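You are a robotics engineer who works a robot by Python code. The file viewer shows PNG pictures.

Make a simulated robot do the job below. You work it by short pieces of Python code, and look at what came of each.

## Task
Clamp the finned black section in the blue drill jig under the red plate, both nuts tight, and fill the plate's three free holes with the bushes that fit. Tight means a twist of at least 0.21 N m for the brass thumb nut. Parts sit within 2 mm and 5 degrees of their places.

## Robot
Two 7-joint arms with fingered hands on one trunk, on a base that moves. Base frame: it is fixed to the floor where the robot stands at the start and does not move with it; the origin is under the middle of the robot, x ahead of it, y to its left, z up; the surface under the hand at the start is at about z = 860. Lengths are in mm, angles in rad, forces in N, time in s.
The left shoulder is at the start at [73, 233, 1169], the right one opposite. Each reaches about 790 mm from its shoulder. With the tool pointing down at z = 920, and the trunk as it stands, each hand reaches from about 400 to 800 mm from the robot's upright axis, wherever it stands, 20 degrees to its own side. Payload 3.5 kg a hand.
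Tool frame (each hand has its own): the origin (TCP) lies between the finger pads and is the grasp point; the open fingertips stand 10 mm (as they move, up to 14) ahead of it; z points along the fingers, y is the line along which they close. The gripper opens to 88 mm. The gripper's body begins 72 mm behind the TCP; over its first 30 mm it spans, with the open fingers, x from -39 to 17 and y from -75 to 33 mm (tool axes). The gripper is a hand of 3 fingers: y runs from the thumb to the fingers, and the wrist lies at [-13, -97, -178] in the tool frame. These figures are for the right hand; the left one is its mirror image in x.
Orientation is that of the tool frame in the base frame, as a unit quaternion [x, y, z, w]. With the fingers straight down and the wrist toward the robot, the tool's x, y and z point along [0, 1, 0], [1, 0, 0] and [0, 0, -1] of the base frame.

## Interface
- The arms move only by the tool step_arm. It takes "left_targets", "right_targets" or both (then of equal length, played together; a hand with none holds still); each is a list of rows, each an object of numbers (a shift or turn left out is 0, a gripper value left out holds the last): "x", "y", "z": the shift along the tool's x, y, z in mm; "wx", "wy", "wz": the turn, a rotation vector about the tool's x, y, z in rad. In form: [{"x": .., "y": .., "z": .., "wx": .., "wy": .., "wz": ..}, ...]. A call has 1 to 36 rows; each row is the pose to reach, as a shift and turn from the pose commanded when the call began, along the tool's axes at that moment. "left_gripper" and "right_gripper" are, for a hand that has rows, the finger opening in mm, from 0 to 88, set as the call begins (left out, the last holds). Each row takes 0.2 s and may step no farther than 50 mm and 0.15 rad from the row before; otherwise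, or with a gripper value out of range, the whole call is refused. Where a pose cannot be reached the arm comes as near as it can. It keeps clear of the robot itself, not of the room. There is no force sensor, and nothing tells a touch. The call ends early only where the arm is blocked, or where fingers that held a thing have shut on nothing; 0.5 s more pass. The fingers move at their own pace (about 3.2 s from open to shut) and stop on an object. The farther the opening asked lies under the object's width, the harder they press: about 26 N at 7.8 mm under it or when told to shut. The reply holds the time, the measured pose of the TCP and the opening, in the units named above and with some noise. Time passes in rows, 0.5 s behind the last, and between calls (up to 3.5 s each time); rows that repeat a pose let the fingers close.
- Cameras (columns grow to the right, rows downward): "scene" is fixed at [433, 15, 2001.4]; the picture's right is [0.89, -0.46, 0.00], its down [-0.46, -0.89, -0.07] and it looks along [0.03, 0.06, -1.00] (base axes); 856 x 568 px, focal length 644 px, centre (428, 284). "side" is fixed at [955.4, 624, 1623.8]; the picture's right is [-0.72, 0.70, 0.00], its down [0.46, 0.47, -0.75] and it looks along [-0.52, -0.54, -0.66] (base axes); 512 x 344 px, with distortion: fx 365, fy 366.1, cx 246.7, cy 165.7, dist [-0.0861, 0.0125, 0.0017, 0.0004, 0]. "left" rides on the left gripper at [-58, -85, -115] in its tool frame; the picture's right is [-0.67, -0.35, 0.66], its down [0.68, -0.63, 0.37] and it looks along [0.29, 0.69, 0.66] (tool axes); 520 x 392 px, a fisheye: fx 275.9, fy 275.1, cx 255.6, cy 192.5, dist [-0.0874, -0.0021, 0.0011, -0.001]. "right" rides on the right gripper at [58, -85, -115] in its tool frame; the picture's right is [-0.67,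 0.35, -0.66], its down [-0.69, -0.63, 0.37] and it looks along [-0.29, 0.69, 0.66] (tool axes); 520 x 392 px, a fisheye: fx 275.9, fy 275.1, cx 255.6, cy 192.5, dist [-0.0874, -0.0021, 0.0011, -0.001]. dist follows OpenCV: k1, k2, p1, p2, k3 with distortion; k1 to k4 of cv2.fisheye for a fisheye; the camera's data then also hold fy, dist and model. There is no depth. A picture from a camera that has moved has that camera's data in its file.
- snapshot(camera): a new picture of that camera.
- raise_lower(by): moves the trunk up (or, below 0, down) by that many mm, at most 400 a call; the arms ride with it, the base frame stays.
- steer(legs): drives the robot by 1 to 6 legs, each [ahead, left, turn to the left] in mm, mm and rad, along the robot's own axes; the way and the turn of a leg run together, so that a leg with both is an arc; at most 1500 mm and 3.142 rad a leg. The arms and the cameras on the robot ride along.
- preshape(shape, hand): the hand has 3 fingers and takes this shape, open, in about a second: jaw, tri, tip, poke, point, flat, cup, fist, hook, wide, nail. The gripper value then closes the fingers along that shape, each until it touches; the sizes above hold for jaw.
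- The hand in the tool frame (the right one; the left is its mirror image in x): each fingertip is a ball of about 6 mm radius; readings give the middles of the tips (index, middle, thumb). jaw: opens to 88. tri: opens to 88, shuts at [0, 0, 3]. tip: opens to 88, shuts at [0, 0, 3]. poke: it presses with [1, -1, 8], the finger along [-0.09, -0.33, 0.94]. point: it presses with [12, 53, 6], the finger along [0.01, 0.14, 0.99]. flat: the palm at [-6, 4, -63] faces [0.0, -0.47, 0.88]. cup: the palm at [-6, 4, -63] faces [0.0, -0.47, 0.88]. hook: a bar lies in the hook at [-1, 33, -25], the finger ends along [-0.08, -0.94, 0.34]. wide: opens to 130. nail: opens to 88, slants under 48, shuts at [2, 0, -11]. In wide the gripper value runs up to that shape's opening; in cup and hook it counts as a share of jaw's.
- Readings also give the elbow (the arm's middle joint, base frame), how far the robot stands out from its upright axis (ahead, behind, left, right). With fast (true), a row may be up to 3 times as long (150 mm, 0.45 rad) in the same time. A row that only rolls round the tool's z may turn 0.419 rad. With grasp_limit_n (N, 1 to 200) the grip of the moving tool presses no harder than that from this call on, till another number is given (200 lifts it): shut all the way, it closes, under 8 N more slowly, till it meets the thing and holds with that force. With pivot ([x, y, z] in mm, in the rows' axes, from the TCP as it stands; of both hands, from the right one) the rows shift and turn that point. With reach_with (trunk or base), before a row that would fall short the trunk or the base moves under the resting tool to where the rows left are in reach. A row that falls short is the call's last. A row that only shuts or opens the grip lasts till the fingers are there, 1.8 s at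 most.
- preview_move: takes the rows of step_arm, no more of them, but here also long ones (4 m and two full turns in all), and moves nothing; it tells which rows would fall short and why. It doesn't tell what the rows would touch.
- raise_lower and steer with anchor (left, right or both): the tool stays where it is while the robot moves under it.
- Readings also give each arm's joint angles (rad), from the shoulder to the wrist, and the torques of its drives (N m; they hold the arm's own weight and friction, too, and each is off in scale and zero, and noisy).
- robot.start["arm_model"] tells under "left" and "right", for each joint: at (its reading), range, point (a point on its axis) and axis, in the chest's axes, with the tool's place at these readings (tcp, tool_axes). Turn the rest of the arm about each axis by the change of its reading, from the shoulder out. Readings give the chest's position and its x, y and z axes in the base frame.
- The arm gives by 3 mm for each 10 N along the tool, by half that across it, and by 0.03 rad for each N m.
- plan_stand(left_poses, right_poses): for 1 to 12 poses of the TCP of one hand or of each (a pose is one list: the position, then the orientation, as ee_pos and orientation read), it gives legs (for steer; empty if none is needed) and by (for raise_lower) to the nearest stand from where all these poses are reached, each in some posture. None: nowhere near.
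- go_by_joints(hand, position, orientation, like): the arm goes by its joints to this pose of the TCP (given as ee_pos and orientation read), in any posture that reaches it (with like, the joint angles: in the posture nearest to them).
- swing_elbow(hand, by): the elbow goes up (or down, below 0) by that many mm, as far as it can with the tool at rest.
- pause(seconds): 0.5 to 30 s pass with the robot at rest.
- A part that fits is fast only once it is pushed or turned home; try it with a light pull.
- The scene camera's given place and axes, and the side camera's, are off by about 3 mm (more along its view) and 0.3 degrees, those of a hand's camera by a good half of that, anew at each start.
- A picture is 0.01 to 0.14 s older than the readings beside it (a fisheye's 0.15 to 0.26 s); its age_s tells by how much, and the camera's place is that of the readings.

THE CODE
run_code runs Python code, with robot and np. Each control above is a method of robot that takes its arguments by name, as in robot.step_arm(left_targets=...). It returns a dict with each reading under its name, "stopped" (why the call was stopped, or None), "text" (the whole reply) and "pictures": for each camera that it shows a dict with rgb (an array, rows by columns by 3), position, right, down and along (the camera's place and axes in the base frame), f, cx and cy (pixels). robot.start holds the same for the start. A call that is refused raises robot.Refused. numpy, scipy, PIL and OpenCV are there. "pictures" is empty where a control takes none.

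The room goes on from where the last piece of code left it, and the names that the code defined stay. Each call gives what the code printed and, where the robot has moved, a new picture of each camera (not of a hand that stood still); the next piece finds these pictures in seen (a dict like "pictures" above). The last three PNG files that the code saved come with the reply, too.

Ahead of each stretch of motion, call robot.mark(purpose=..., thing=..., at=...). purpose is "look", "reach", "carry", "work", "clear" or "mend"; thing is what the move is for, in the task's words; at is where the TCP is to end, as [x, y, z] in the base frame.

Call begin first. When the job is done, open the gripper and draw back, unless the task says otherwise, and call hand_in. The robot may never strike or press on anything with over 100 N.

Request:
begin()

```text
The code runs in /workdir/runs/start0.
time: 0.0
left_ee_pos: [429.2, 157.3, 1169.2]
left_orientation: [0.707, 0.707, -0.001, -0.001]
left_opening: 87.5
left_shape: jaw
left_fingertips: [[-4.9, 48.3, 1.9], [8.9, 50.3, 3.0], [0.3, -50.0, 1.1]]
left_joint angles: [1.885, 1.302, -1.042, 2.197, 2.161, -1.974, 1.986]
left_joint torques: [9.79, 1.97, 6.67, -2.09, -0.25, -0.04, 0.09]
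left_elbow: [260.2, 441.2, 1282.6]
right_ee_pos: [415.7, -212.2, 1216.8]
right_orientation: [0.707, 0.707, 0.0, -0.001]
right_opening: 87.6
right_shape: jaw
right_fingertips: [[5.0, 48.9, 2.5], [-9.1, 50.1, 3.3], [0.3, -50.0, 1.8]]
right_joint angles: [1.915, 1.48, -0.958, 2.14, -2.161, 2.021, -2.679]
right_joint torques: [11.59, 1.29, 2.64, -1.99, -0.4, -0.4, 0.07]
right_elbow: [212.2, -472.1, 1290.1]
trunk travel left (down, up): [-228.0, 227.0]
robot x, y, heading: [2.3, -1.0, 0.002]
stands out: [493.0, 230.0, 505.0, 535.0]
chest position: [14.7, -0.0, 1150.4]
chest axes: [[0.9903, 0.0, -0.139], [0.0, 1.0, 0.0002], [0.139, -0.0002, 0.9903]]
at 0 s; pictures: scene, right, left, side
```

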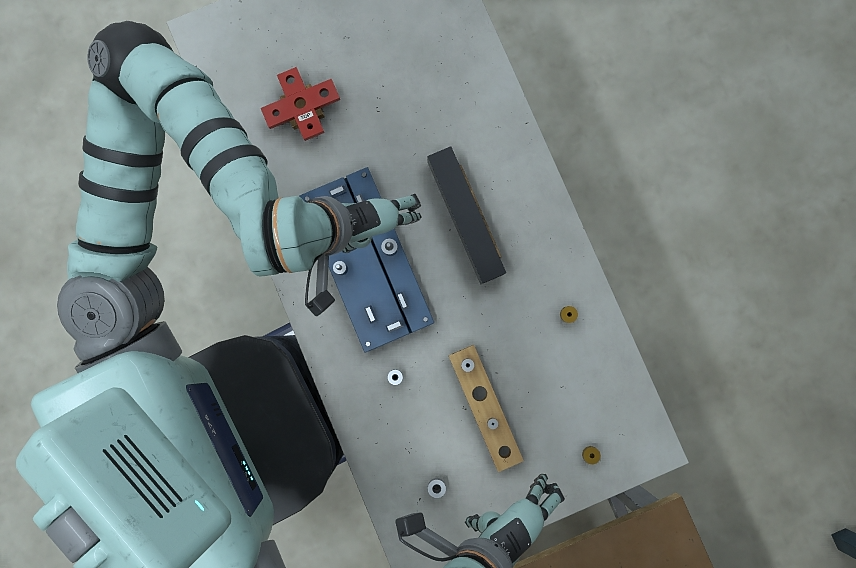

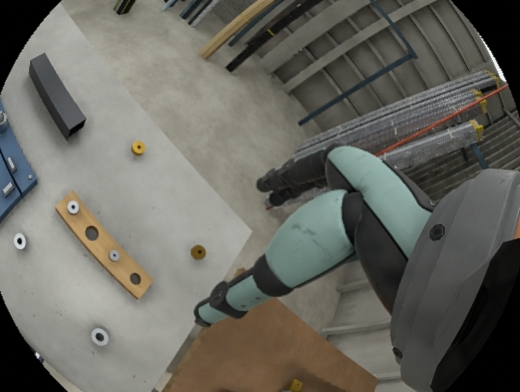

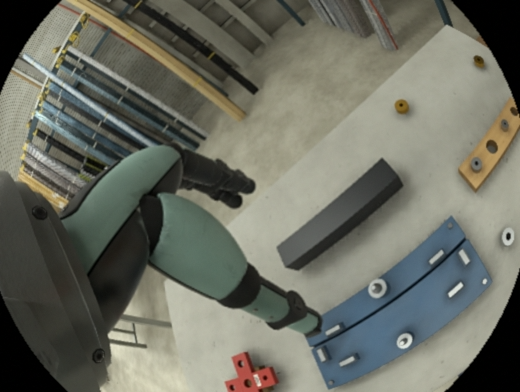

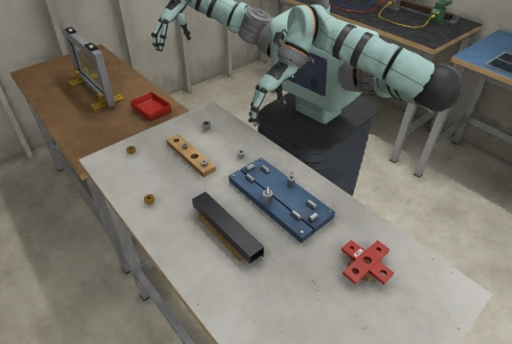

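```python
from PIL import Image
import cv2
print(robot.start.keys())
P=robot.start['pictures']
for k,v in P.items():
    print(k,{a:(b if a!='rgb' else b.shape) for a,b in v.items()})
def crop(p,box,s,name):
    im=Image.fromarray(p['rgb'] if isinstance(p,dict) else p).crop(box)
    im=im.resize((int(im.width*s),int(im.height*s)),Image.BICUBIC); im.save(name); return im
crop(P['scene'],(240,40,540,380),4,'a.png')
crop(P['scene'],(360,280,640,520),4,'b.png')
crop(P['side'],(110,100,410,300),5,'c.png')
print(robot.start['arm_model'])
```

```text
dict_keys(['stopped', 'text', 'time', 'left_ee_pos', 'left_orientation', 'left_opening', 'left_shape', 'left_fingertips', 'left_joint angles', 'left_joint torques', 'left_elbow', 'right_ee_pos', 'right_orientation', 'right_opening', 'right_shape', 'right_fingertips', 'right_joint angles', 'right_joint torques', 'right_elbow', 'trunk travel left (down, up)', 'robot x, y, heading', 'stands out', 'chest position', 'chest axes', 'pictures', 'arm_model'])
scene {'position': array([ 433. ,   15. , 2001.4]), 'right': array([ 0.8889, -0.4582,  0.    ]), 'down': array([-0.4571, -0.8868, -0.0675]), 'along': array([ 0.0309,  0.06  , -0.9977]), 'f': 643.6, 'cx': 428.0, 'cy': 284.0, 'age_s': 0.033, 'rgb': (568, 856, 3)}
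right {'position': array([ 331.2, -157. , 1334.4]), 'right': array([ 0.3513, -0.6699,  0.654 ]), 'down': array([-0.6301, -0.6858, -0.3641]), 'along': array([ 0.6925, -0.2843, -0.6631]), 'f': 275.9, 'cx': 255.6, 'cy': 192.5, 'fy': 275.1, 'dist': array([-0.0874, -0.0021,  0.0011, -0.001 ]), 'model': 'fisheye', 'age_s': 0.213, 'rgb': (392, 520, 3)}
left {'position': array([ 343.7,   99.2, 1284.6]), 'right': array([-0.3482, -0.6708, -0.6548]), 'down': array([-0.6303,  0.6846, -0.3661]), 'along': array([ 0.6939,  0.2853, -0.6612]), 'f': 275.9, 'cx': 255.6, 'cy': 192.5, 'fy': 275.1, 'dist': array([-0.0874, -0.0021,  0.0011, -0.001 ]), 'model': 'fisheye', 'age_s': 0.211, 'rgb': (392, 520, 3)}
side {'position': array([ 955.4,  624. , 1623.8]), 'right': array([-0.7153,  0.6988,  0.    ]), 'down': array([ 0.4634,  0.4744, -0.7484]), 'along': array([-0.523 , -0.5354, -0.6632]), 'f': 365.0, 'cx': 246.7, 'cy': 165.7, 'fy': 366.1, 'dist': array([-0.0861,  0.0125,  0.0017,  0.0004,  0.    ]), 'model': 'radial', 'age_s': 0.015, 'rgb': (344, 512, 3)}
{'left': {'at': [1.88565, 1.30219, -1.04126, 2.19807, 2.16124, -1.97414, 1.98601], 'range': [[-1.15192, 2.96706], [-0.40143, 2.56563], [-2.56563, 2.56563], [0.03491, 2.51327], [-2.86234, 2.86234], [-2.86234, 2.86234], [-3.00197, 3.00197]], 'point': [[36.7, 173.2, 0.8], [55.6, 232.9, 25.8], [101.8, 301.2, 62.8], [224.9, 441.7, 164.7], [257.9, 359.4, 201.3], [283.6, 170.5, 239.2], [322.6, 170.5, 200.4]], 'axis': [[0.0008, -0.9554, -0.2953], [-0.3121, -0.2808, 0.9076], [-0.5109, -0.7558, -0.4096], [0.674, -0.0564, -0.7366], [-0.1322, 0.9718, -0.1954], [-0.9139, 0.3485, -0.2084], [-0.7082, 0.0002, 0.706]], 'slides': [False, False, False, False, False, False, False], 'tcp': [404.6, 157.7, 76.8], 'tool_axes': [[-0.0007, 1.0, -0.001], [0.9901, 0.0008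, 0.1407], [0.1407, -0.0009, -0.9901]]}, 'right': {'at': [1.91463, 1.48056, -0.95766, 2.13925, -2.16107, 2.02092, -2.67891], 'range': [[-1.15192, 2.96706], [-0.40143, 2.56563], [-2.56563, 2.56563], [0.03491, 2.51327], [-2.86234, 2.86234], [-2.86234, 2.86234], [-3.00197, 3.00197]], 'point': [[36.7, -172.8, 0.9], [55.4, -232.3, 26.4], [87.7, -308.7, 62.3], [177.8, -471.6, 165.3], [216.8, -401.2, 217.5], [264.0, -225.4, 285.8], [302.9, -225.4, 247.0]], 'axis': [[-0.0008, -0.9553, 0.2957], [0.3395, -0.2784, -0.8985], [0.357, -0.8456, 0.3969], [-0.7784, -0.0345, 0.6268], [0.2429, 0.9042, 0.3514], [0.0803, 0.7752, -0.6266], [0.7074, 0.0006, -0.7068]], 'slides': [False, False, False, False, False, False, False], 'tcp': [384.7, -212.6, 123.3], 'tool_axes': [[-0.0004, 1.0, 0.0005], [0.9902, 0.0003, 0.1395], [0.1395, 0.0005, -0.9902]]}}
at 0 s; pictures: a.png, b.png, c.png
```

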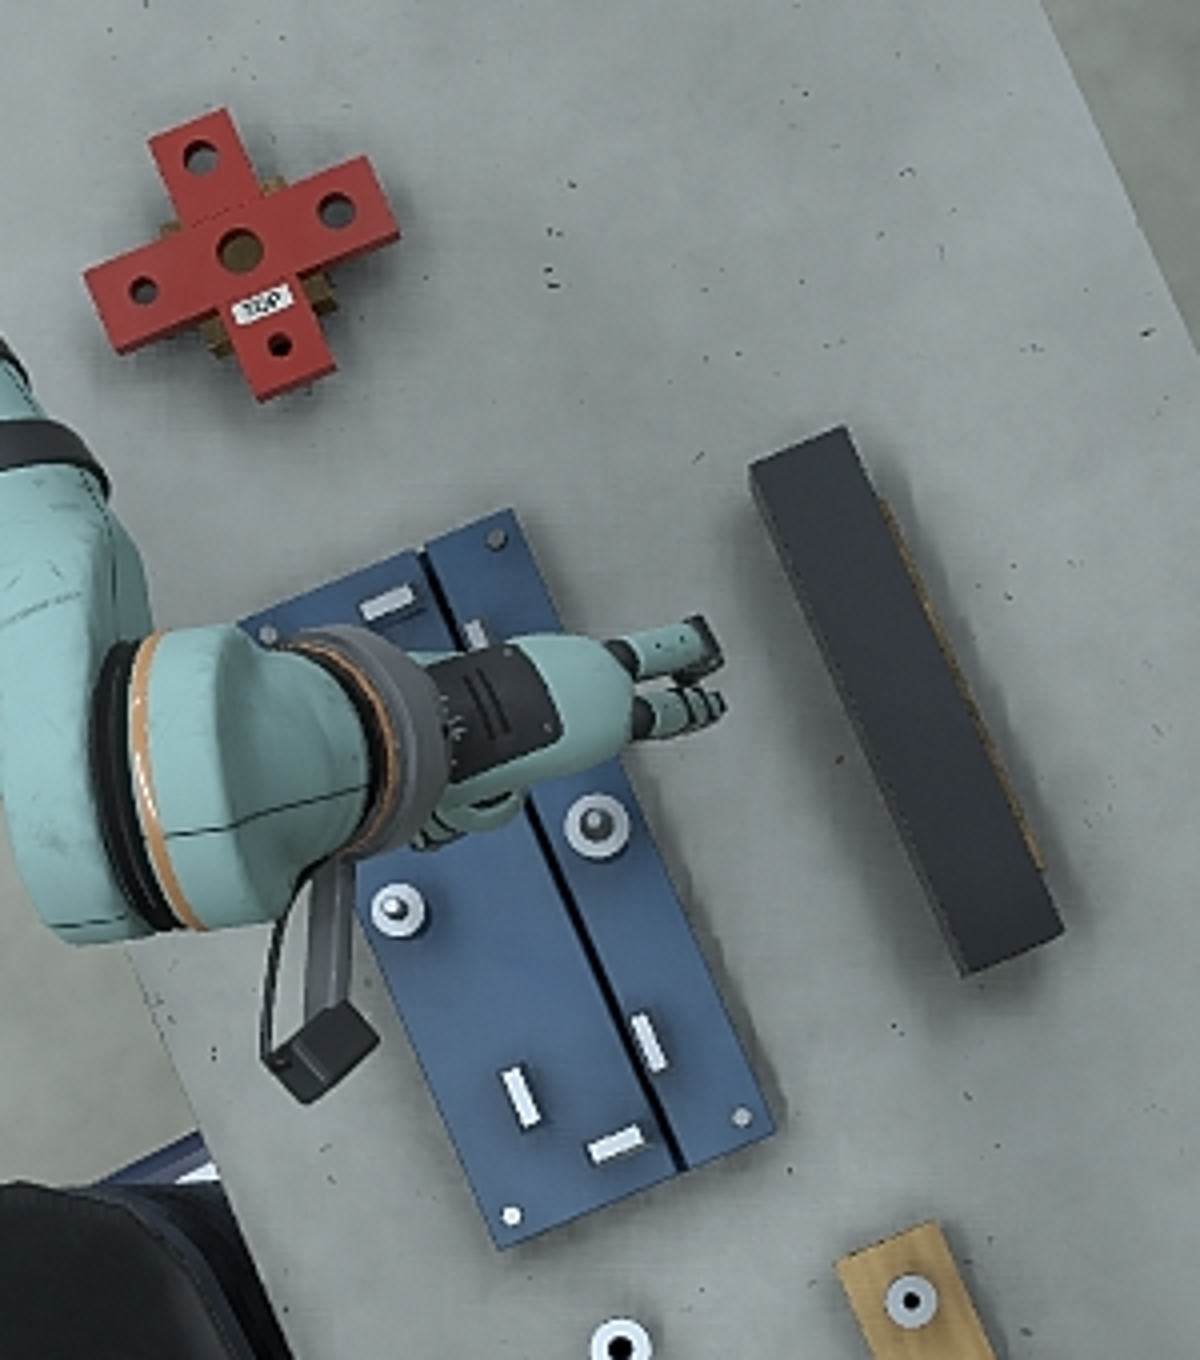

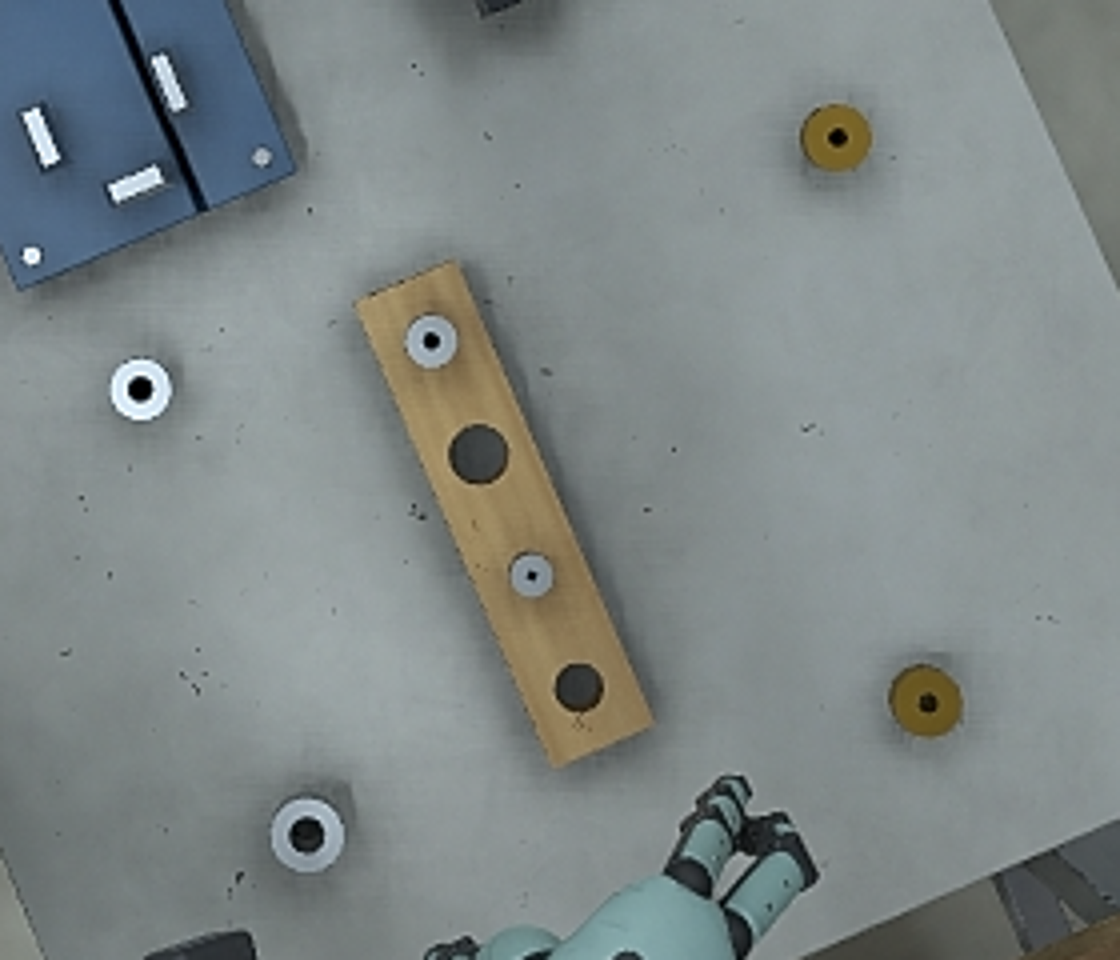

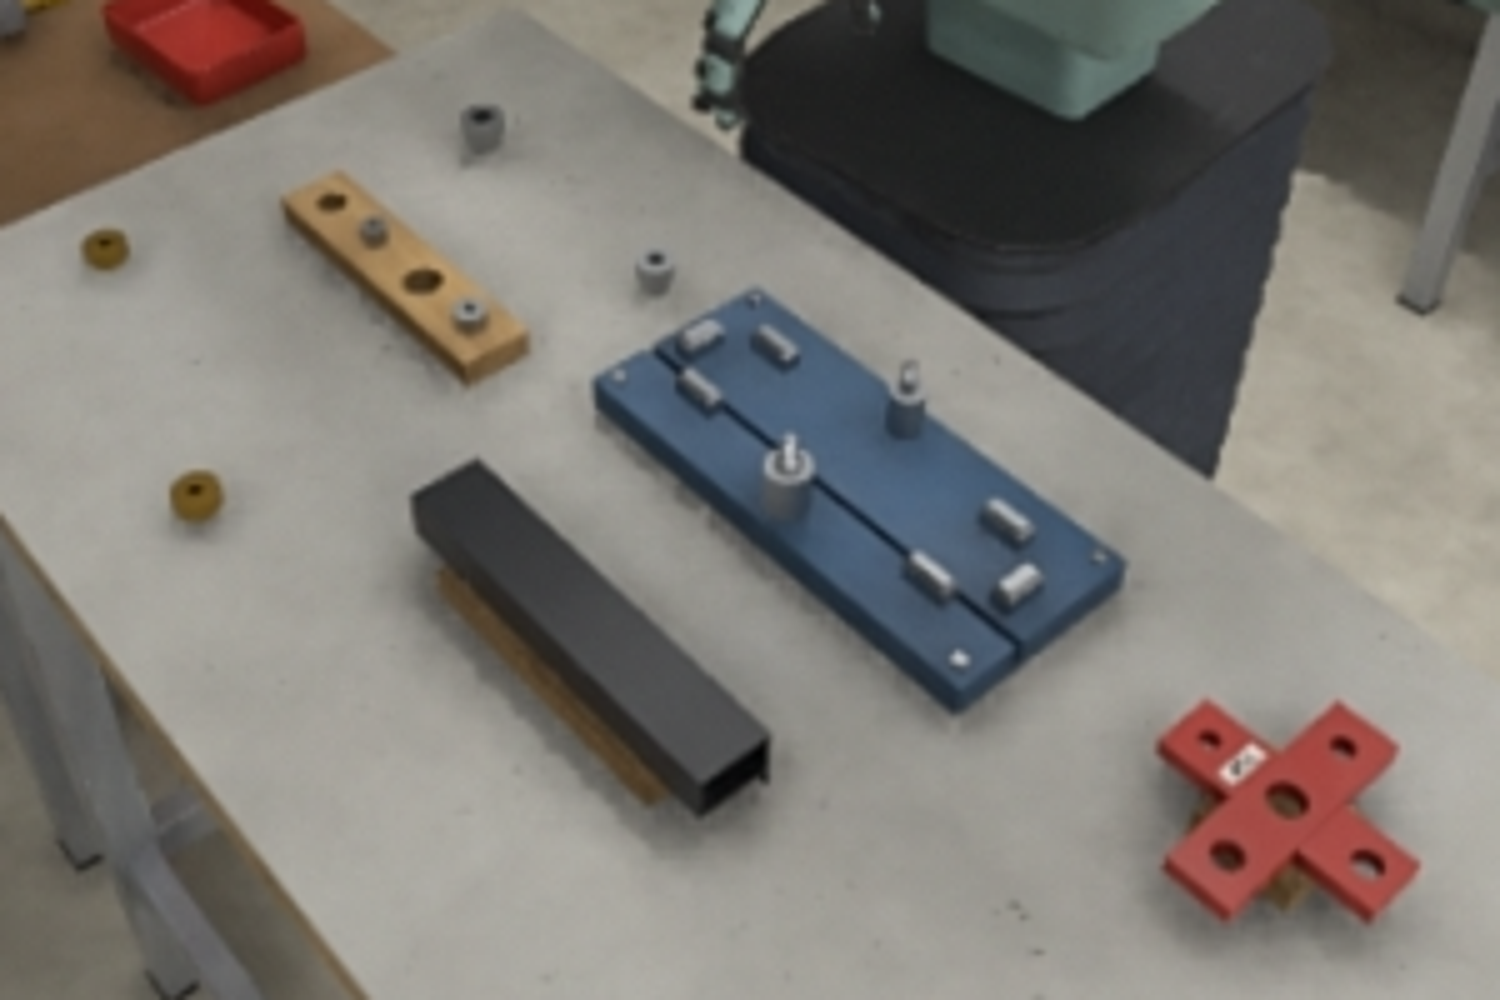

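```python
import time
from scipy.spatial.transform import Rotation as Rot
def avg(cam,n=8):
    acc=None
    for i in range(n):
        r=robot.snapshot(camera=cam); p=r['pictures'][cam]
        a=p['rgb'].astype(float)
        acc=a if acc is None else acc+a
    q=dict(p); q['f32']=acc/n; q['rgb']=np.clip(acc/n+.5,0,255).astype(np.uint8); return q
t=time.time()
r=robot.snapshot(camera='scene'); print(r['text'], r.keys())
A={c:avg(c,8) for c in ['scene','side','left','right']}
print(time.time()-t)
print(robot.snapshot(camera='scene')['text'])
for c in A: print(c,A[c]['position'],A[c]['along'],np.abs(A[c]['f32']-P[c]['rgb']).mean())
def crop(p,box,s,name,gam=1.0):
    a=p['rgb'] if isinstance(p,dict) else p
    if gam!=1: a=(255*(a/255.)**gam).astype(np.uint8)
    im=Image.fromarray(a).crop(box)
    im=im.resize((int(im.width*s),int(im.height*s)),Image.LANCZOS); 
    if name: im.save(name)
    return im
crop(A['side'],(180,110,290,270),8,'a.png',0.7)
crop(A['left'],(210,130,520,392),4,'b.png',0.8)
crop(A['right'],(0,40,230,370),4,'c.png',0.8)
```

```text
taken dict_keys(['stopped', 'text', 'taken', 'pictures'])
15.684870481491089
taken
scene [ 433.    15.  2001.4] [ 0.0309  0.06   -0.9977] 0.6468263068480979
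side [ 955.4  624.  1623.8] [-0.523  -0.5354 -0.6632] 0.6591832360555959
left [ 343.7   99.2 1284.6] [ 0.6939  0.2853 -0.6612] 7.1664692078754575
right [ 331.2 -157.  1334.4] [ 0.6925 -0.2843 -0.6631] 1.6433528339220302
at 0 s; pictures: a.png, b.png, c.png
```

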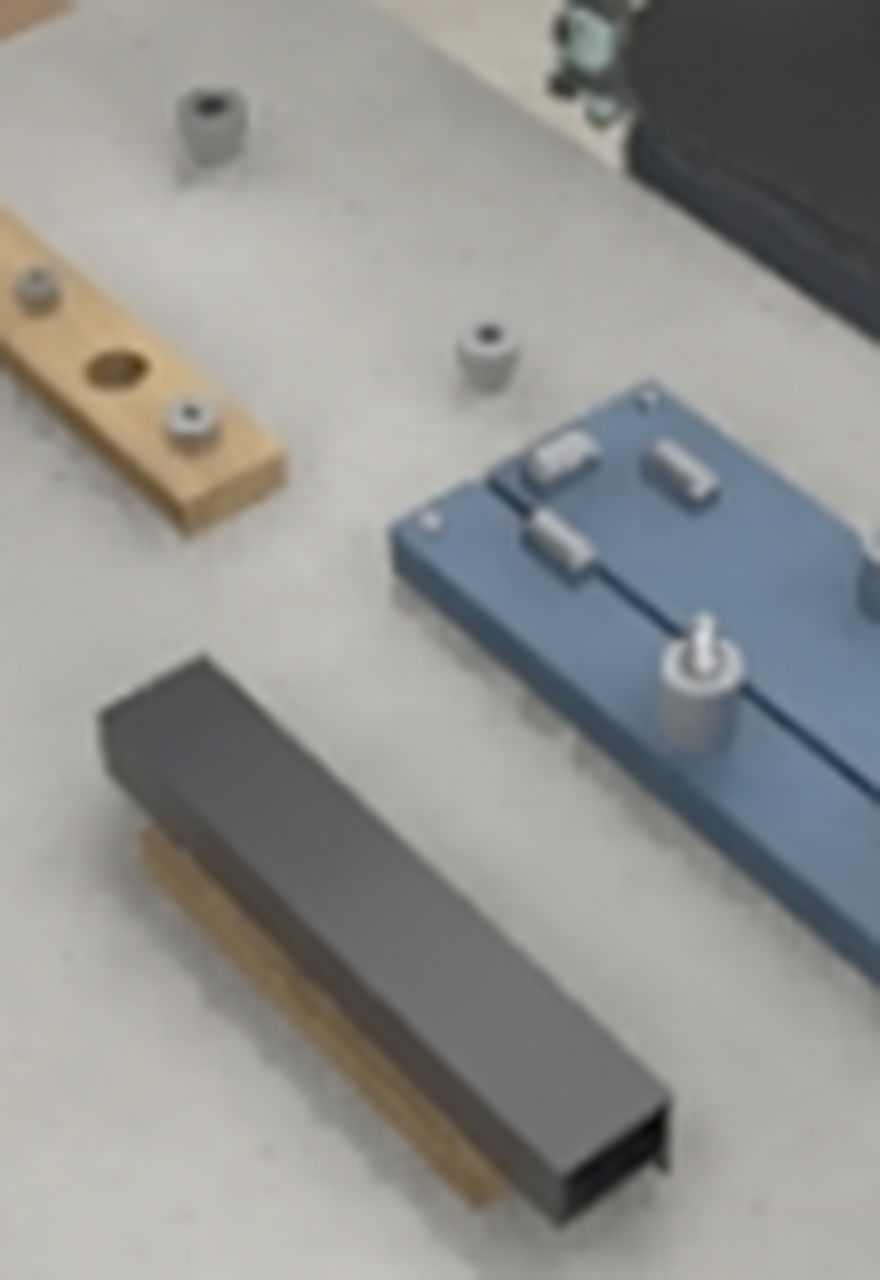

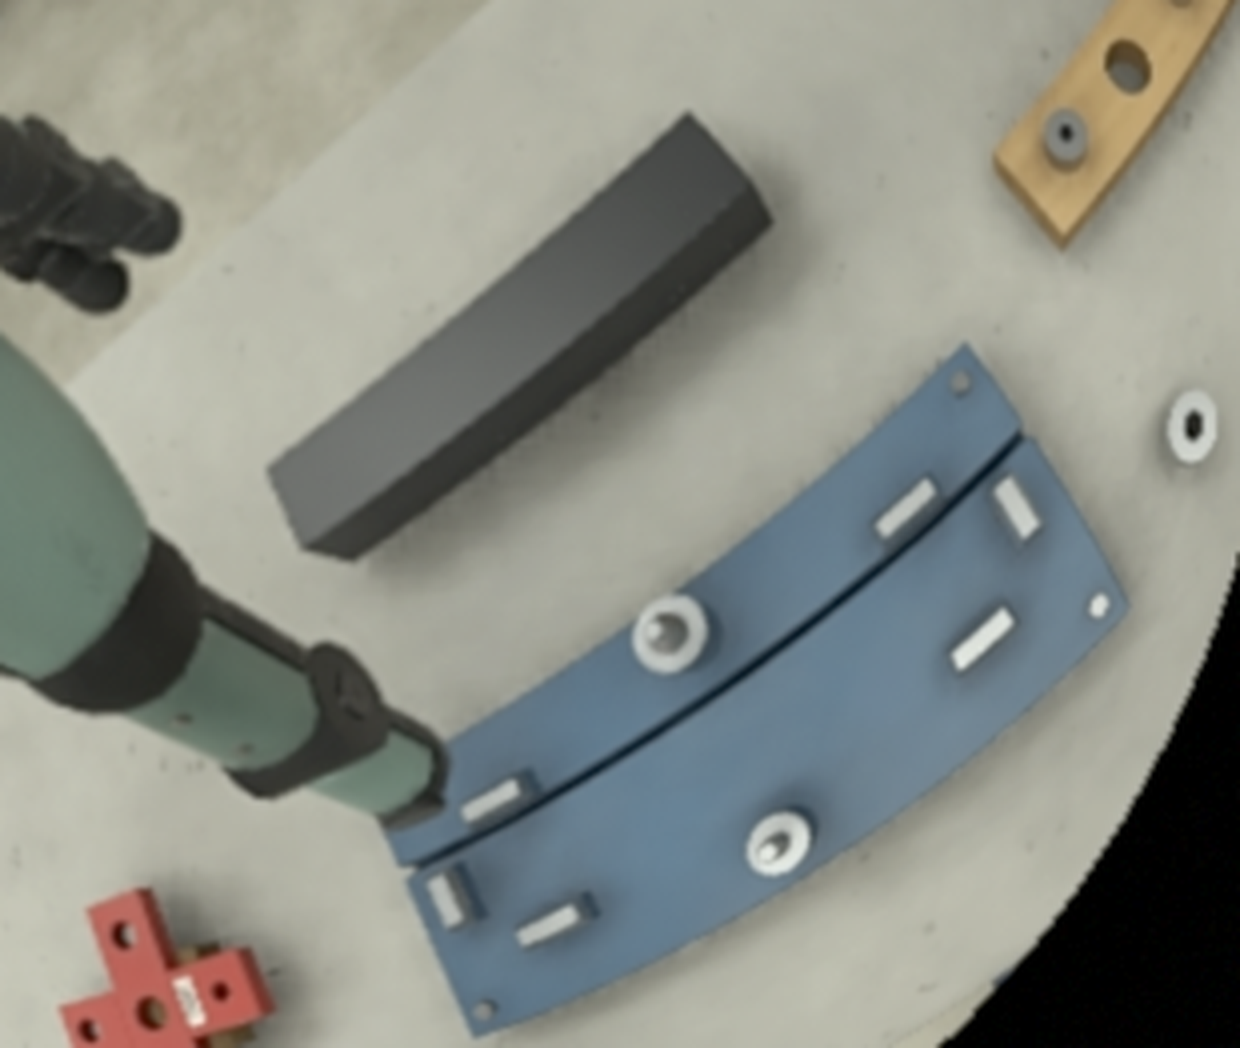

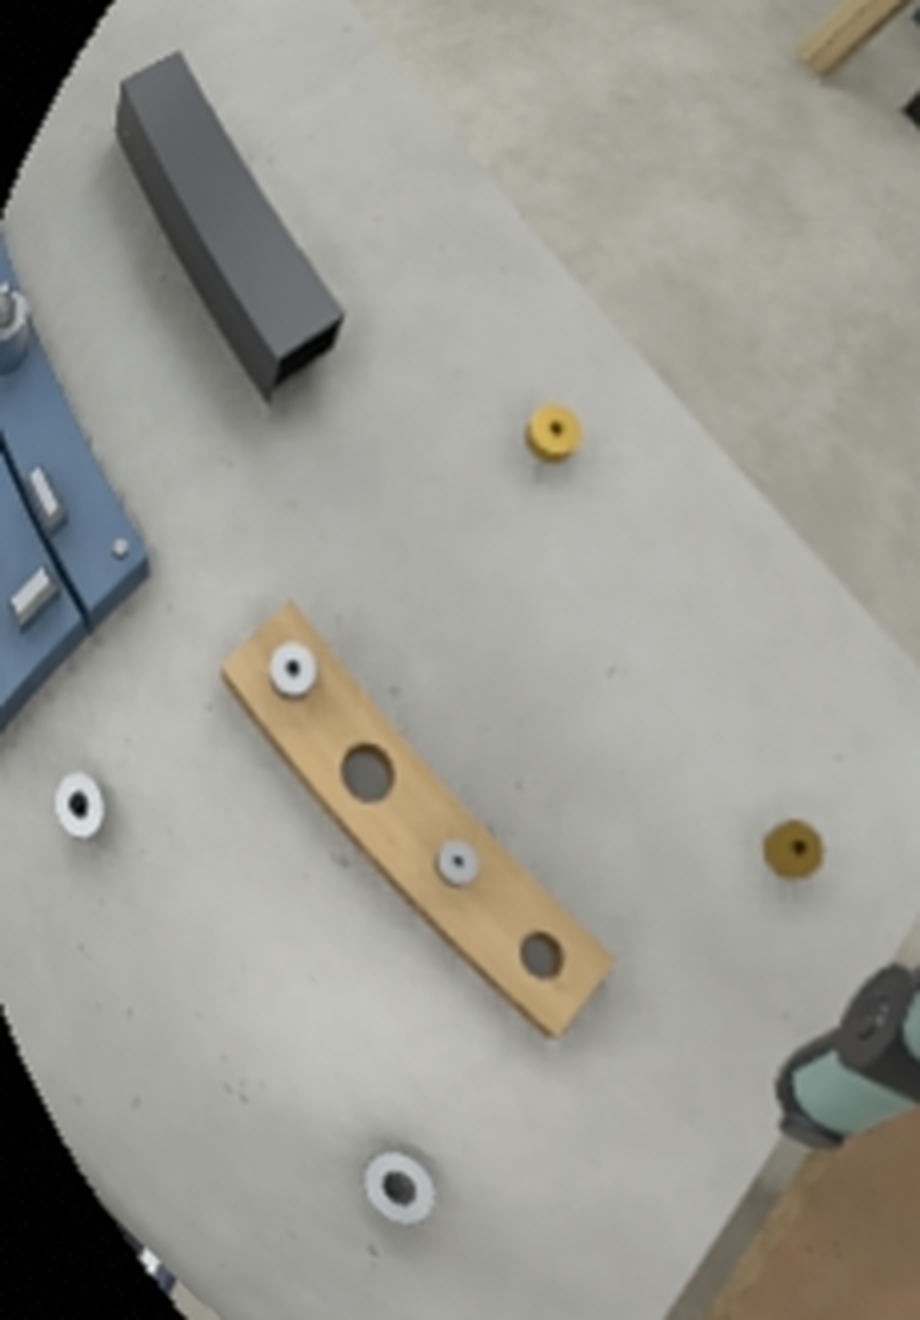

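```python
from scipy.optimize import least_squares
from PIL import ImageDraw
def camR(p):
    M=np.array([p['right'],p['down'],p['along']],float)
    U,_,Vt=np.linalg.svd(M); return U@Vt
def proj(p,X):
    X=np.asarray(X,float); c=(X-p['position'])@camR(p).T
    m=p.get('model'); fy=p.get('fy',p['f'])
    if m=='fisheye':
        r=np.hypot(c[...,0],c[...,1])+1e-12; th=np.arctan2(r,c[...,2]); k=p['dist']
        td=th*(1+k[0]*th**2+k[1]*th**4+k[2]*th**6+k[3]*th**8)
        x=c[...,0]/r*td; y=c[...,1]/r*td
    else:
        x=c[...,0]/c[...,2]; y=c[...,1]/c[...,2]
        if m=='radial':
            k1,k2,p1,p2,k3=p['dist']; r2=x*x+y*y; d=1+k1*r2+k2*r2**2+k3*r2**3
            x,y=x*d+2*p1*x*y+p2*(r2+2*x*x), y*d+p1*(r2+2*y*y)+2*p2*x*y
    return np.stack([p['f']*x+p['cx'],fy*y+p['cy']],-1)
def ray(p,uv):
    uv=np.asarray(uv,float); fy=p.get('fy',p['f']); m=p.get('model')
    x=(uv[...,0]-p['cx'])/p['f']; y=(uv[...,1]-p['cy'])/fy
    if m=='fisheye':
        td=np.hypot(x,y)+1e-12; th=td.copy(); k=p['dist']
        for i in range(30): th=td/(1+k[0]*th**2+k[1]*th**4+k[2]*th**6+k[3]*th**8)
        c=np.stack([x/td*np.sin(th),y/td*np.sin(th),np.cos(th)],-1)
    else:
        if m=='radial':
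            k1,k2,p1,p2,k3=p['dist']; x0,y0=x,y
            for i in range(30):
                r2=x*x+y*y; d=1+k1*r2+k2*r2**2+k3*r2**3
                x,y=(x0-2*p1*x*y-p2*(r2+2*x*x))/d,(y0-p1*(r2+2*y*y)-2*p2*x*y)/d
        c=np.stack([x,y,np.ones_like(x)],-1); c/=np.linalg.norm(c,axis=-1,keepdims=True)
    return c@camR(p)
def onz(p,uv,z):
    d=ray(p,uv); t=(z-p['position'][2])/d[...,2]; return p['position']+d*np.asarray(t)[...,None]
def tri(obs):
    Am=np.zeros((3,3)); b=np.zeros(3)
    for p,uv in obs:
        d=ray(p,uv); M=np.eye(3)-np.outer(d,d); Am+=M; b+=M@p['position']
    X=np.linalg.solve(Am,b)
    return X,[np.round(proj(p,X)-uv,1) for p,uv in obs]
def c2p(xy,box,s): # crop coords -> pixel-centre coords
    return np.array([box[0]+xy[0]/s-.5, box[1]+xy[1]/s-.5])
np.set_printoptions(precision=2,suppress=True,linewidth=160)
sa=lambda x,y:c2p((x,y),(240,40),4); sb=lambda x,y:c2p((x,y),(360,280),4)
sd=lambda x,y:c2p((x,y),(110,100),5); sd2=lambda x,y:c2p((x,y),(180,110),8)
lf=lambda x,y:c2p((x,y),(210,130),4); rt=lambda x,y:c2p((x,y),(0,40),4)
OBS={
'screwFR':dict(scene=sa(742,1116),side=sd2(431,520),left=lf(960,382),right=rt(120,547)),
'screwNR':dict(scene=sa(512,1216),side=sd2(649,397),left=lf(1099,605)),
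'screwFL':dict(scene=sa(496,539),side=sd(960,656)),
'screwNL':dict(scene=sa(268,635),side=sd(1100,555),left=lf(483,1010)),
'jigFR':dict(scene=sa(776,1131),side=sd2(391,531),left=lf(966,342),right=rt(148,556)),
'jigNR':dict(scene=sa(499,1251),side=sd2(650,378),left=lf(1130,603)),
'jigFL':dict(scene=sa(512,508),side=sd(957,690)),
'jigNL':dict(scene=sa(236,624),side=sd(1127,563),left=lf(476,1038)),
'secFR':dict(scene=sa(1065,932),side=sd2(97,714),left=lf(689,111),right=rt(344,314)),
'secNR':dict(scene=sa(963,977),side=sd2(205,653),left=lf(750,180),right=rt(275,360)),
'secFL':dict(scene=sa(846,426),side=sd2(563,1178),left=lf(266,470),right=rt(179,51)),
'secNL':dict(scene=sa(748,467),side=sd2(672,1098),left=lf(303,547),right=rt(122,82)),
'bushA':dict(scene=sb(431,341),side=sd2(191,412),left=lf(1066,133),right=rt(293,667)),
'bushB':dict(scene=sb(532,576),side=sd2(37,281),right=rt(458,860)),
'bushC':dict(scene=sb(140,389),side=sd2(489,334),left=lf(1193,425),right=rt(78,804)),
'bushD':dict(scene=sb(307,834),side=sd2(211,105),right=rt(399,1187)),
'nut1':dict(scene=sb(837,137),side=sd(196,488),right=rt(556,428)),
'nut2':dict(scene=sb(928,703),side=sd(105,242),right=rt(799,848)),
'rackH1':dict(scene=sb(479,454),side=sd2(117,369),left=lf(1128,66),right=rt(368,772)),
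'rackH2':dict(scene=sb(579,687),side=sd(331,202),right=rt(541,955)),
'postF':dict(scene=sa(597,826),side=sd2(703,663),left=lf(669,633)),
'postN':dict(scene=sa(398,910),side=sd(908,396),left=lf(778,843)),
'plC':dict(scene=sa(240,250),side=sd(1288,800),left=lf(151,1013)),
'plF':dict(scene=sa(336,211),side=sd(1227,856),left=lf(124,934)),
'plN':dict(scene=sa(143,290),side=sd(1343,746)),
'plL':dict(scene=sa(200,157),side=sd(1367,863),left=lf(89,1029)),
'plR':dict(scene=sa(280,345),side=sd(1210,739),left=lf(221,992)),
}
for k,o in OBS.items():
    X,e=tri([(A[c],uv) for c,uv in o.items()]); print(k,X,dict(zip(o,e)))
def adj(p,d):
    q=dict(p); R=camR(p)@Rot.from_rotvec(d[3:6]).as_matrix().T
    q['position']=p['position']+d[:3]; q['right'],q['down'],q['along']=R; return q
cams=['scene','side','left','right']; names=list(OBS)
def res(v):
    C={c:adj(A[c],v[6*i:6*i+6]) for i,c in enumerate(cams)}; X=v[24:].reshape(-1,3); r=[]
    for j,k in enumerate(names):
        for c,uv in OBS[k].items(): r+=list((proj(C[c],X[j])-uv)/0.3)
    for i,c in enumerate(cams):
        s=1 if i<2 else .6
        r+=list(v[6*i:6*i+3]/(2.5*s))+list(v[6*i+3:6*i+6]/(0.004*s))
    return np.array(r)
v0=np.r_[np.zeros(24),np.concatenate([tri([(A[c],uv) for c,uv in OBS[k].items()])[0] for k in names])]
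s=least_squares(res,v0,loss='soft_l1',x_scale='jac')
print(s.cost); print(s.x[:24].reshape(4,6)*[1,1,1,57.3,57.3,57.3])
CAL={c:s.x[6*i:6*i+6] for i,c in enumerate(cams)}
C0={c:adj(A[c],CAL[c]) for c in cams}
PT=dict(zip(names,s.x[24:].reshape(-1,3)))
for k in names: print(k,PT[k],[np.round(proj(C0[c],PT[k])-uv,1) for c,uv in OBS[k].items()])
```

```text
screwFR [431.4  30.1 885.7] {'scene': array([-1.8,  1.7]), 'side': array([-0.2,  0.6]), 'left': array([-1.1, -2.3]), 'right': array([-0.8, -0.3])}
screwNR [322.91  38.4  887.86] {'scene': array([-2.5,  1.3]), 'side': array([0. , 0.1]), 'left': array([-1.4, -2.3])}
screwFL [453.86 305.58 892.75] {'scene': array([-1.1, -0.4]), 'side': array([-0.8,  0.1])}
screwNL [342.86 314.25 888.11] {'scene': array([-2.7,  0.6]), 'side': array([-0.1,  0. ]), 'left': array([-0.5, -2.2])}
jigFR [441.71  17.88 879.56] {'scene': array([-1.8,  1.5]), 'side': array([-0.5,  0.4]), 'left': array([-1.5, -1.6]), 'right': array([-0.7,  0. ])}
jigNR [311.35  27.55 884.35] {'scene': array([-2.2,  1.2]), 'side': array([-0.1,  0. ]), 'left': array([-1.3, -1.8])}
jigFL [466.86 315.87 886.58] {'scene': array([-0.8, -0.3]), 'side': array([-0.6,  0.1])}
jigNL [332.04 326.01 882.74] {'scene': array([-2.6,  0.8]), 'side': array([ 0.1, -0. ]), 'left': array([-0.6, -2.3])}
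secFR [590.94  37.01 905.27] {'scene': array([-1.5,  1.1]), 'side': array([-0.4,  0.6]), 'left': array([-0.7, -1.3]), 'right': array([-0.4, -0.3])}
secNR [545.6   40.1  905.48] {'scene': array([-0.3,  0.4]), 'side': array([-0.2,  0.3]), 'left': array([ 0.2, -0.8]), 'right': array([-0.5, -0.4])}
secFL [608.27 277.1  904.9 ] {'scene': array([-2.4,  0.3]), 'side': array([-0.6,  0.8]), 'left': array([ 0.4, -2.1]), 'right': array([-0.4, -0.4])}
secNL [564.09 279.64 904.48] {'scene': array([-1.2,  0.4]), 'side': array([-0.3,  0.5]), 'left': array([ 0.2, -1.6]), 'right': array([-0.5, -0.3])}
bushA [460.02 -73.73 892.35] {'scene': array([-1.5,  1.7]), 'side': array([-0.1,  0.4]), 'left': array([-1.6, -1.8]), 'right': array([-0.8,  0.1])}
bushB [ 454.01 -180.57  893.67] {'scene': array([-0.8,  0.9]), 'side': array([-0.3,  0.1]), 'right': array([-0.2, -0.8])}
bushC [338.8  -35.06 884.39] {'scene': array([-1.8,  1.8]), 'side': array([-0. ,  0.3]), 'left': array([-1.3, -2.5]), 'right': array([-0.9, -0.2])}
bushD [ 319.17 -234.24  887.52] {'scene': array([-0.6,  1.1]), 'side': array([-0.3,  0.1]), 'right': array([-0.6, -1. ])}
nut1 [659.83 -77.2  876.87] {'scene': array([-1. ,  1.2]), 'side': array([-0.5,  0.4]), 'right': array([ 0. , -0.9])}
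nut2 [ 580.08 -309.13  877.38] {'scene': array([-1.1,  1. ]), 'side': array([-0.2,  0.2]), 'right': array([ 0.2, -0.8])}
rackH1 [ 456.02 -127.32  879.73] {'scene': array([-1.6,  1.8]), 'side': array([-0.3,  0.3]), 'left': array([-1.6, -1.5]), 'right': array([-0.8,  0. ])}
rackH2 [ 450.12 -233.89  881.49] {'scene': array([-0.8,  1.1]), 'side': array([-0.2,  0.2]), 'right': array([-0., -1.])}
postF [432.78 169.06 914.3 ] {'scene': array([-2.4,  0.8]), 'side': array([-0. ,  0.4]), 'left': array([-0.8, -2.5])}
postN [341.01 176.23 910.14] {'scene': array([-2.4,  1. ]), 'side': array([0.2, 0.1]), 'left': array([-0.8, -2.9])}
plC [408.66 471.9  893.2 ] {'scene': array([-2.8,  0.5]), 'side': array([-0. ,  0.1]), 'left': array([-0.3, -2.1])}
plF [454.67 468.39 892.48] {'scene': array([-2.4,  0.5]), 'side': array([0. , 0.2]), 'left': array([-0.2, -1.9])}
plN [366.73 473.91 896.74] {'scene': array([-0.9, -0.4]), 'side': array([-0.7,  0.1])}
plL [412.22 517.08 893.54] {'scene': array([-2.4,  0.5]), 'side': array([0.1, 0. ]), 'left': array([-0.2, -1.8])}
plR [405.16 425.74 893.09] {'scene': array([-2.8,  0.6]), 'side': array([0.1, 0.1]), 'left': array([-0.3, -2.4])}
30.5142135260923
[[-0.75  0.47  2.12 -0.04  0.19  0.11]
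 [-0.   -1.38  0.22  0.14 -0.06 -0.04]
 [ 3.71 -0.78 -3.87  0.01 -0.02  0.04]
 [-1.72  1.25  0.85 -0.01  0.03  0.03]]
screwFR [430.74  30.78 884.5 ] [array([-0.1,  0.2]), array([-0. ,  0.3]), array([ 0. , -0.1]), array([-0.1, -0.1])]
screwNR [322.36  38.   884.89] [array([-0.2,  0.1]), array([-0.1,  0. ]), array([-0.1, -0.1])]
screwFL [450.23 305.7  887.6 ] [array([-0.1, -0. ]), array([-0.1,  0. ])]
screwNL [342.05 314.12 885.21] [array([-0. , -0.1]), array([-0.2, -0. ]), array([0.1, 0.1])]
jigFR [441.11  18.33 879.23] [array([0. , 0.1]), array([-0.4, -0.2]), array([-0.2,  0.2]), array([0. , 0.1])]
jigNR [310.78  26.93 881.33] [array([0.2, 0. ]), array([-0.2, -0.1]), array([0. , 0.3])]
jigFL [463.14 316.21 881.46] [array([0.1, 0. ]), array([ 0.2, -0. ])]
jigNL [331.06 326.1  879.58] [array([-0. ,  0.1]), array([0.1, 0. ]), array([-0.1, -0. ])]
secFR [589.85  37.71 904.9 ] [array([-0.1, -0.1]), array([0., 0.]), array([ 0.1, -0. ]), array([0.1, 0. ])]
secNR [544.45  40.23 905.58] [array([ 1.3, -0.6]), array([ 0.1, -0.5]), array([1.3, 0.4]), array([ 0.1, -0.1])]
secFL [606.87 277.1  904.53] [array([-0.6, -0.3]), array([-0.2, -0. ]), array([ 0.1, -0.3]), array([-0. ,  0.1])]
secNL [562.87 279.43 904.25] [array([ 0.7, -0.3]), array([-0. , -0.3]), array([0.1, 0.4]), array([-0. ,  0.1])]
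bushA [459.37 -72.9  891.09] [array([0., 0.]), array([0.1, 0.1]), array([-0.1, -0.2]), array([-0.2,  0.1])]
bushB [ 452.09 -180.84  890.58] [array([ 0. , -0.2]), array([ 0. , -0.1]), array([0. , 0.2])]
bushC [338.05 -34.57 882.51] [array([-0. ,  0.1]), array([0.2, 0.1]), array([-0. , -0.1]), array([-0., -0.])]
bushD [ 316.14 -235.6   882.44] [array([0.1, 0.1]), array([0.1, 0. ]), array([-0.1, -0. ])]
nut1 [658.54 -76.58 874.76] [array([-0.1,  0.1]), array([0. , 0.1]), array([ 0.1, -0.1])]
nut2 [ 579.02 -310.    873.85] [array([-0.2, -0. ]), array([-0.1,  0.1]), array([ 0.1, -0. ])]
rackH1 [ 455.59 -126.74  877.88] [array([-0.1,  0.1]), array([-0.1,  0.1]), array([-0.1, -0.1]), array([-0.2,  0. ])]
rackH2 [ 448.17 -234.6   877.46] [array([-0.,  0.]), array([0.2, 0.1]), array([ 0.1, -0.1])]
postF [432.2  168.83 912.79] [array([-0.1, -0. ]), array([-0.,  0.]), array([ 0. , -0.1])]
postN [340.26 176.12 907.6 ] [array([-0., -0.]), array([ 0.2, -0. ]), array([ 0. , -0.1])]
plC [407.75 472.11 890.31] [array([-0.1,  0.1]), array([-0.1,  0.1]), array([-0.1, -0.1])]
plF [453.73 468.49 889.82] [array([0.1, 0. ]), array([-0.,  0.]), array([-0.1,  0.2])]
plN [362.02 475.01 891.37] [array([0.1, 0. ]), array([ 0.1, -0. ])]
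plL [411.14 517.51 890.6 ] [array([0.2, 0.1]), array([0.1, 0. ]), array([-0.1,  0.2])]
plR [404.34 425.8  890.35] [array([-0.2,  0. ]), array([0., 0.]), array([-0. , -0.3])]
at 0 s; pictures: none, as the robot has not moved
```

```python
def rect(p,c,yaw,hx,hy,s,z=None,grid=10,gam=1.0,name=None):
    # top view: picture right = local x (yaw from base x), picture up = local y
    c=np.array(c,float); 
    if z is not None: c=np.r_[c[:2],z]
    ex=np.array([np.cos(yaw),np.sin(yaw),0]); ey=np.array([-np.sin(yaw),np.cos(yaw),0])
    W,H=int(2*hx*s),int(2*hy*s)
    u=(np.arange(W)+.5)/s-hx; v=hy-(np.arange(H)+.5)/s
    X=c+u[None,:,None]*ex+v[:,None,None]*ey
    uv=proj(p,X).astype(np.float32)
    src=p.get('f32',p['rgb']).astype(np.float32)
    o=cv2.remap(src,uv[...,0],uv[...,1],cv2.INTER_CUBIC)
    o=255*(np.clip(o,0,255)/255)**gam
    im=Image.fromarray(o.astype(np.uint8)); d=ImageDraw.Draw(im)
    if grid:
        for gx in np.arange(-int(hx/grid)*grid,hx,grid):
            for gy in np.arange(-int(hy/grid)*grid,hy,grid):
                x,y=(gx+hx)*s,(hy-gy)*s; col=(255,255,0) if gx==0 or gy==0 else (0,255,0)
                d.line([x-2,y,x+2,y],fill=col); d.line([x,y-2,x,y+2],fill=col)
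    if name: im.save(name)
    return im
def hcat(ims,name=None):
    W=sum(i.width for i in ims); H=max(i.height for i in ims); o=Image.new('RGB',(W,H)); x=0
    for i in ims: o.paste(i,(x,0)); x+=i.width
    if name:o.save(name)
    return o
def vcat(ims,name=None):
    W=max(i.width for i in ims); H=sum(i.height for i in ims); o=Image.new('RGB',(W,H)); y=0
    for i in ims: o.paste(i,(0,y)); y+=i.height
    if name:o.save(name)
    return o
JY=np.radians(-4.05); JC=np.array([386.3,172.3,880])
hcat([rect(C0[c],JC,JY,75,160,4,z=888) for c in ['scene','left','side']],'a.png')
hcat([rect(C0[c],PT['plC'],JY,75,75,4) for c in ['scene','left','side']],'b.png')
vcat([hcat([rect(C0[c],PT[k],0,25,25,5,grid=5) for k in ['bushA','bushB','bushC','bushD','nut1','nut2','rackH1','rackH2']]) for c in ['scene','right','side','left']],'c.png')
```

```text
at 0 s; pictures: a.png, b.png, c.png
```

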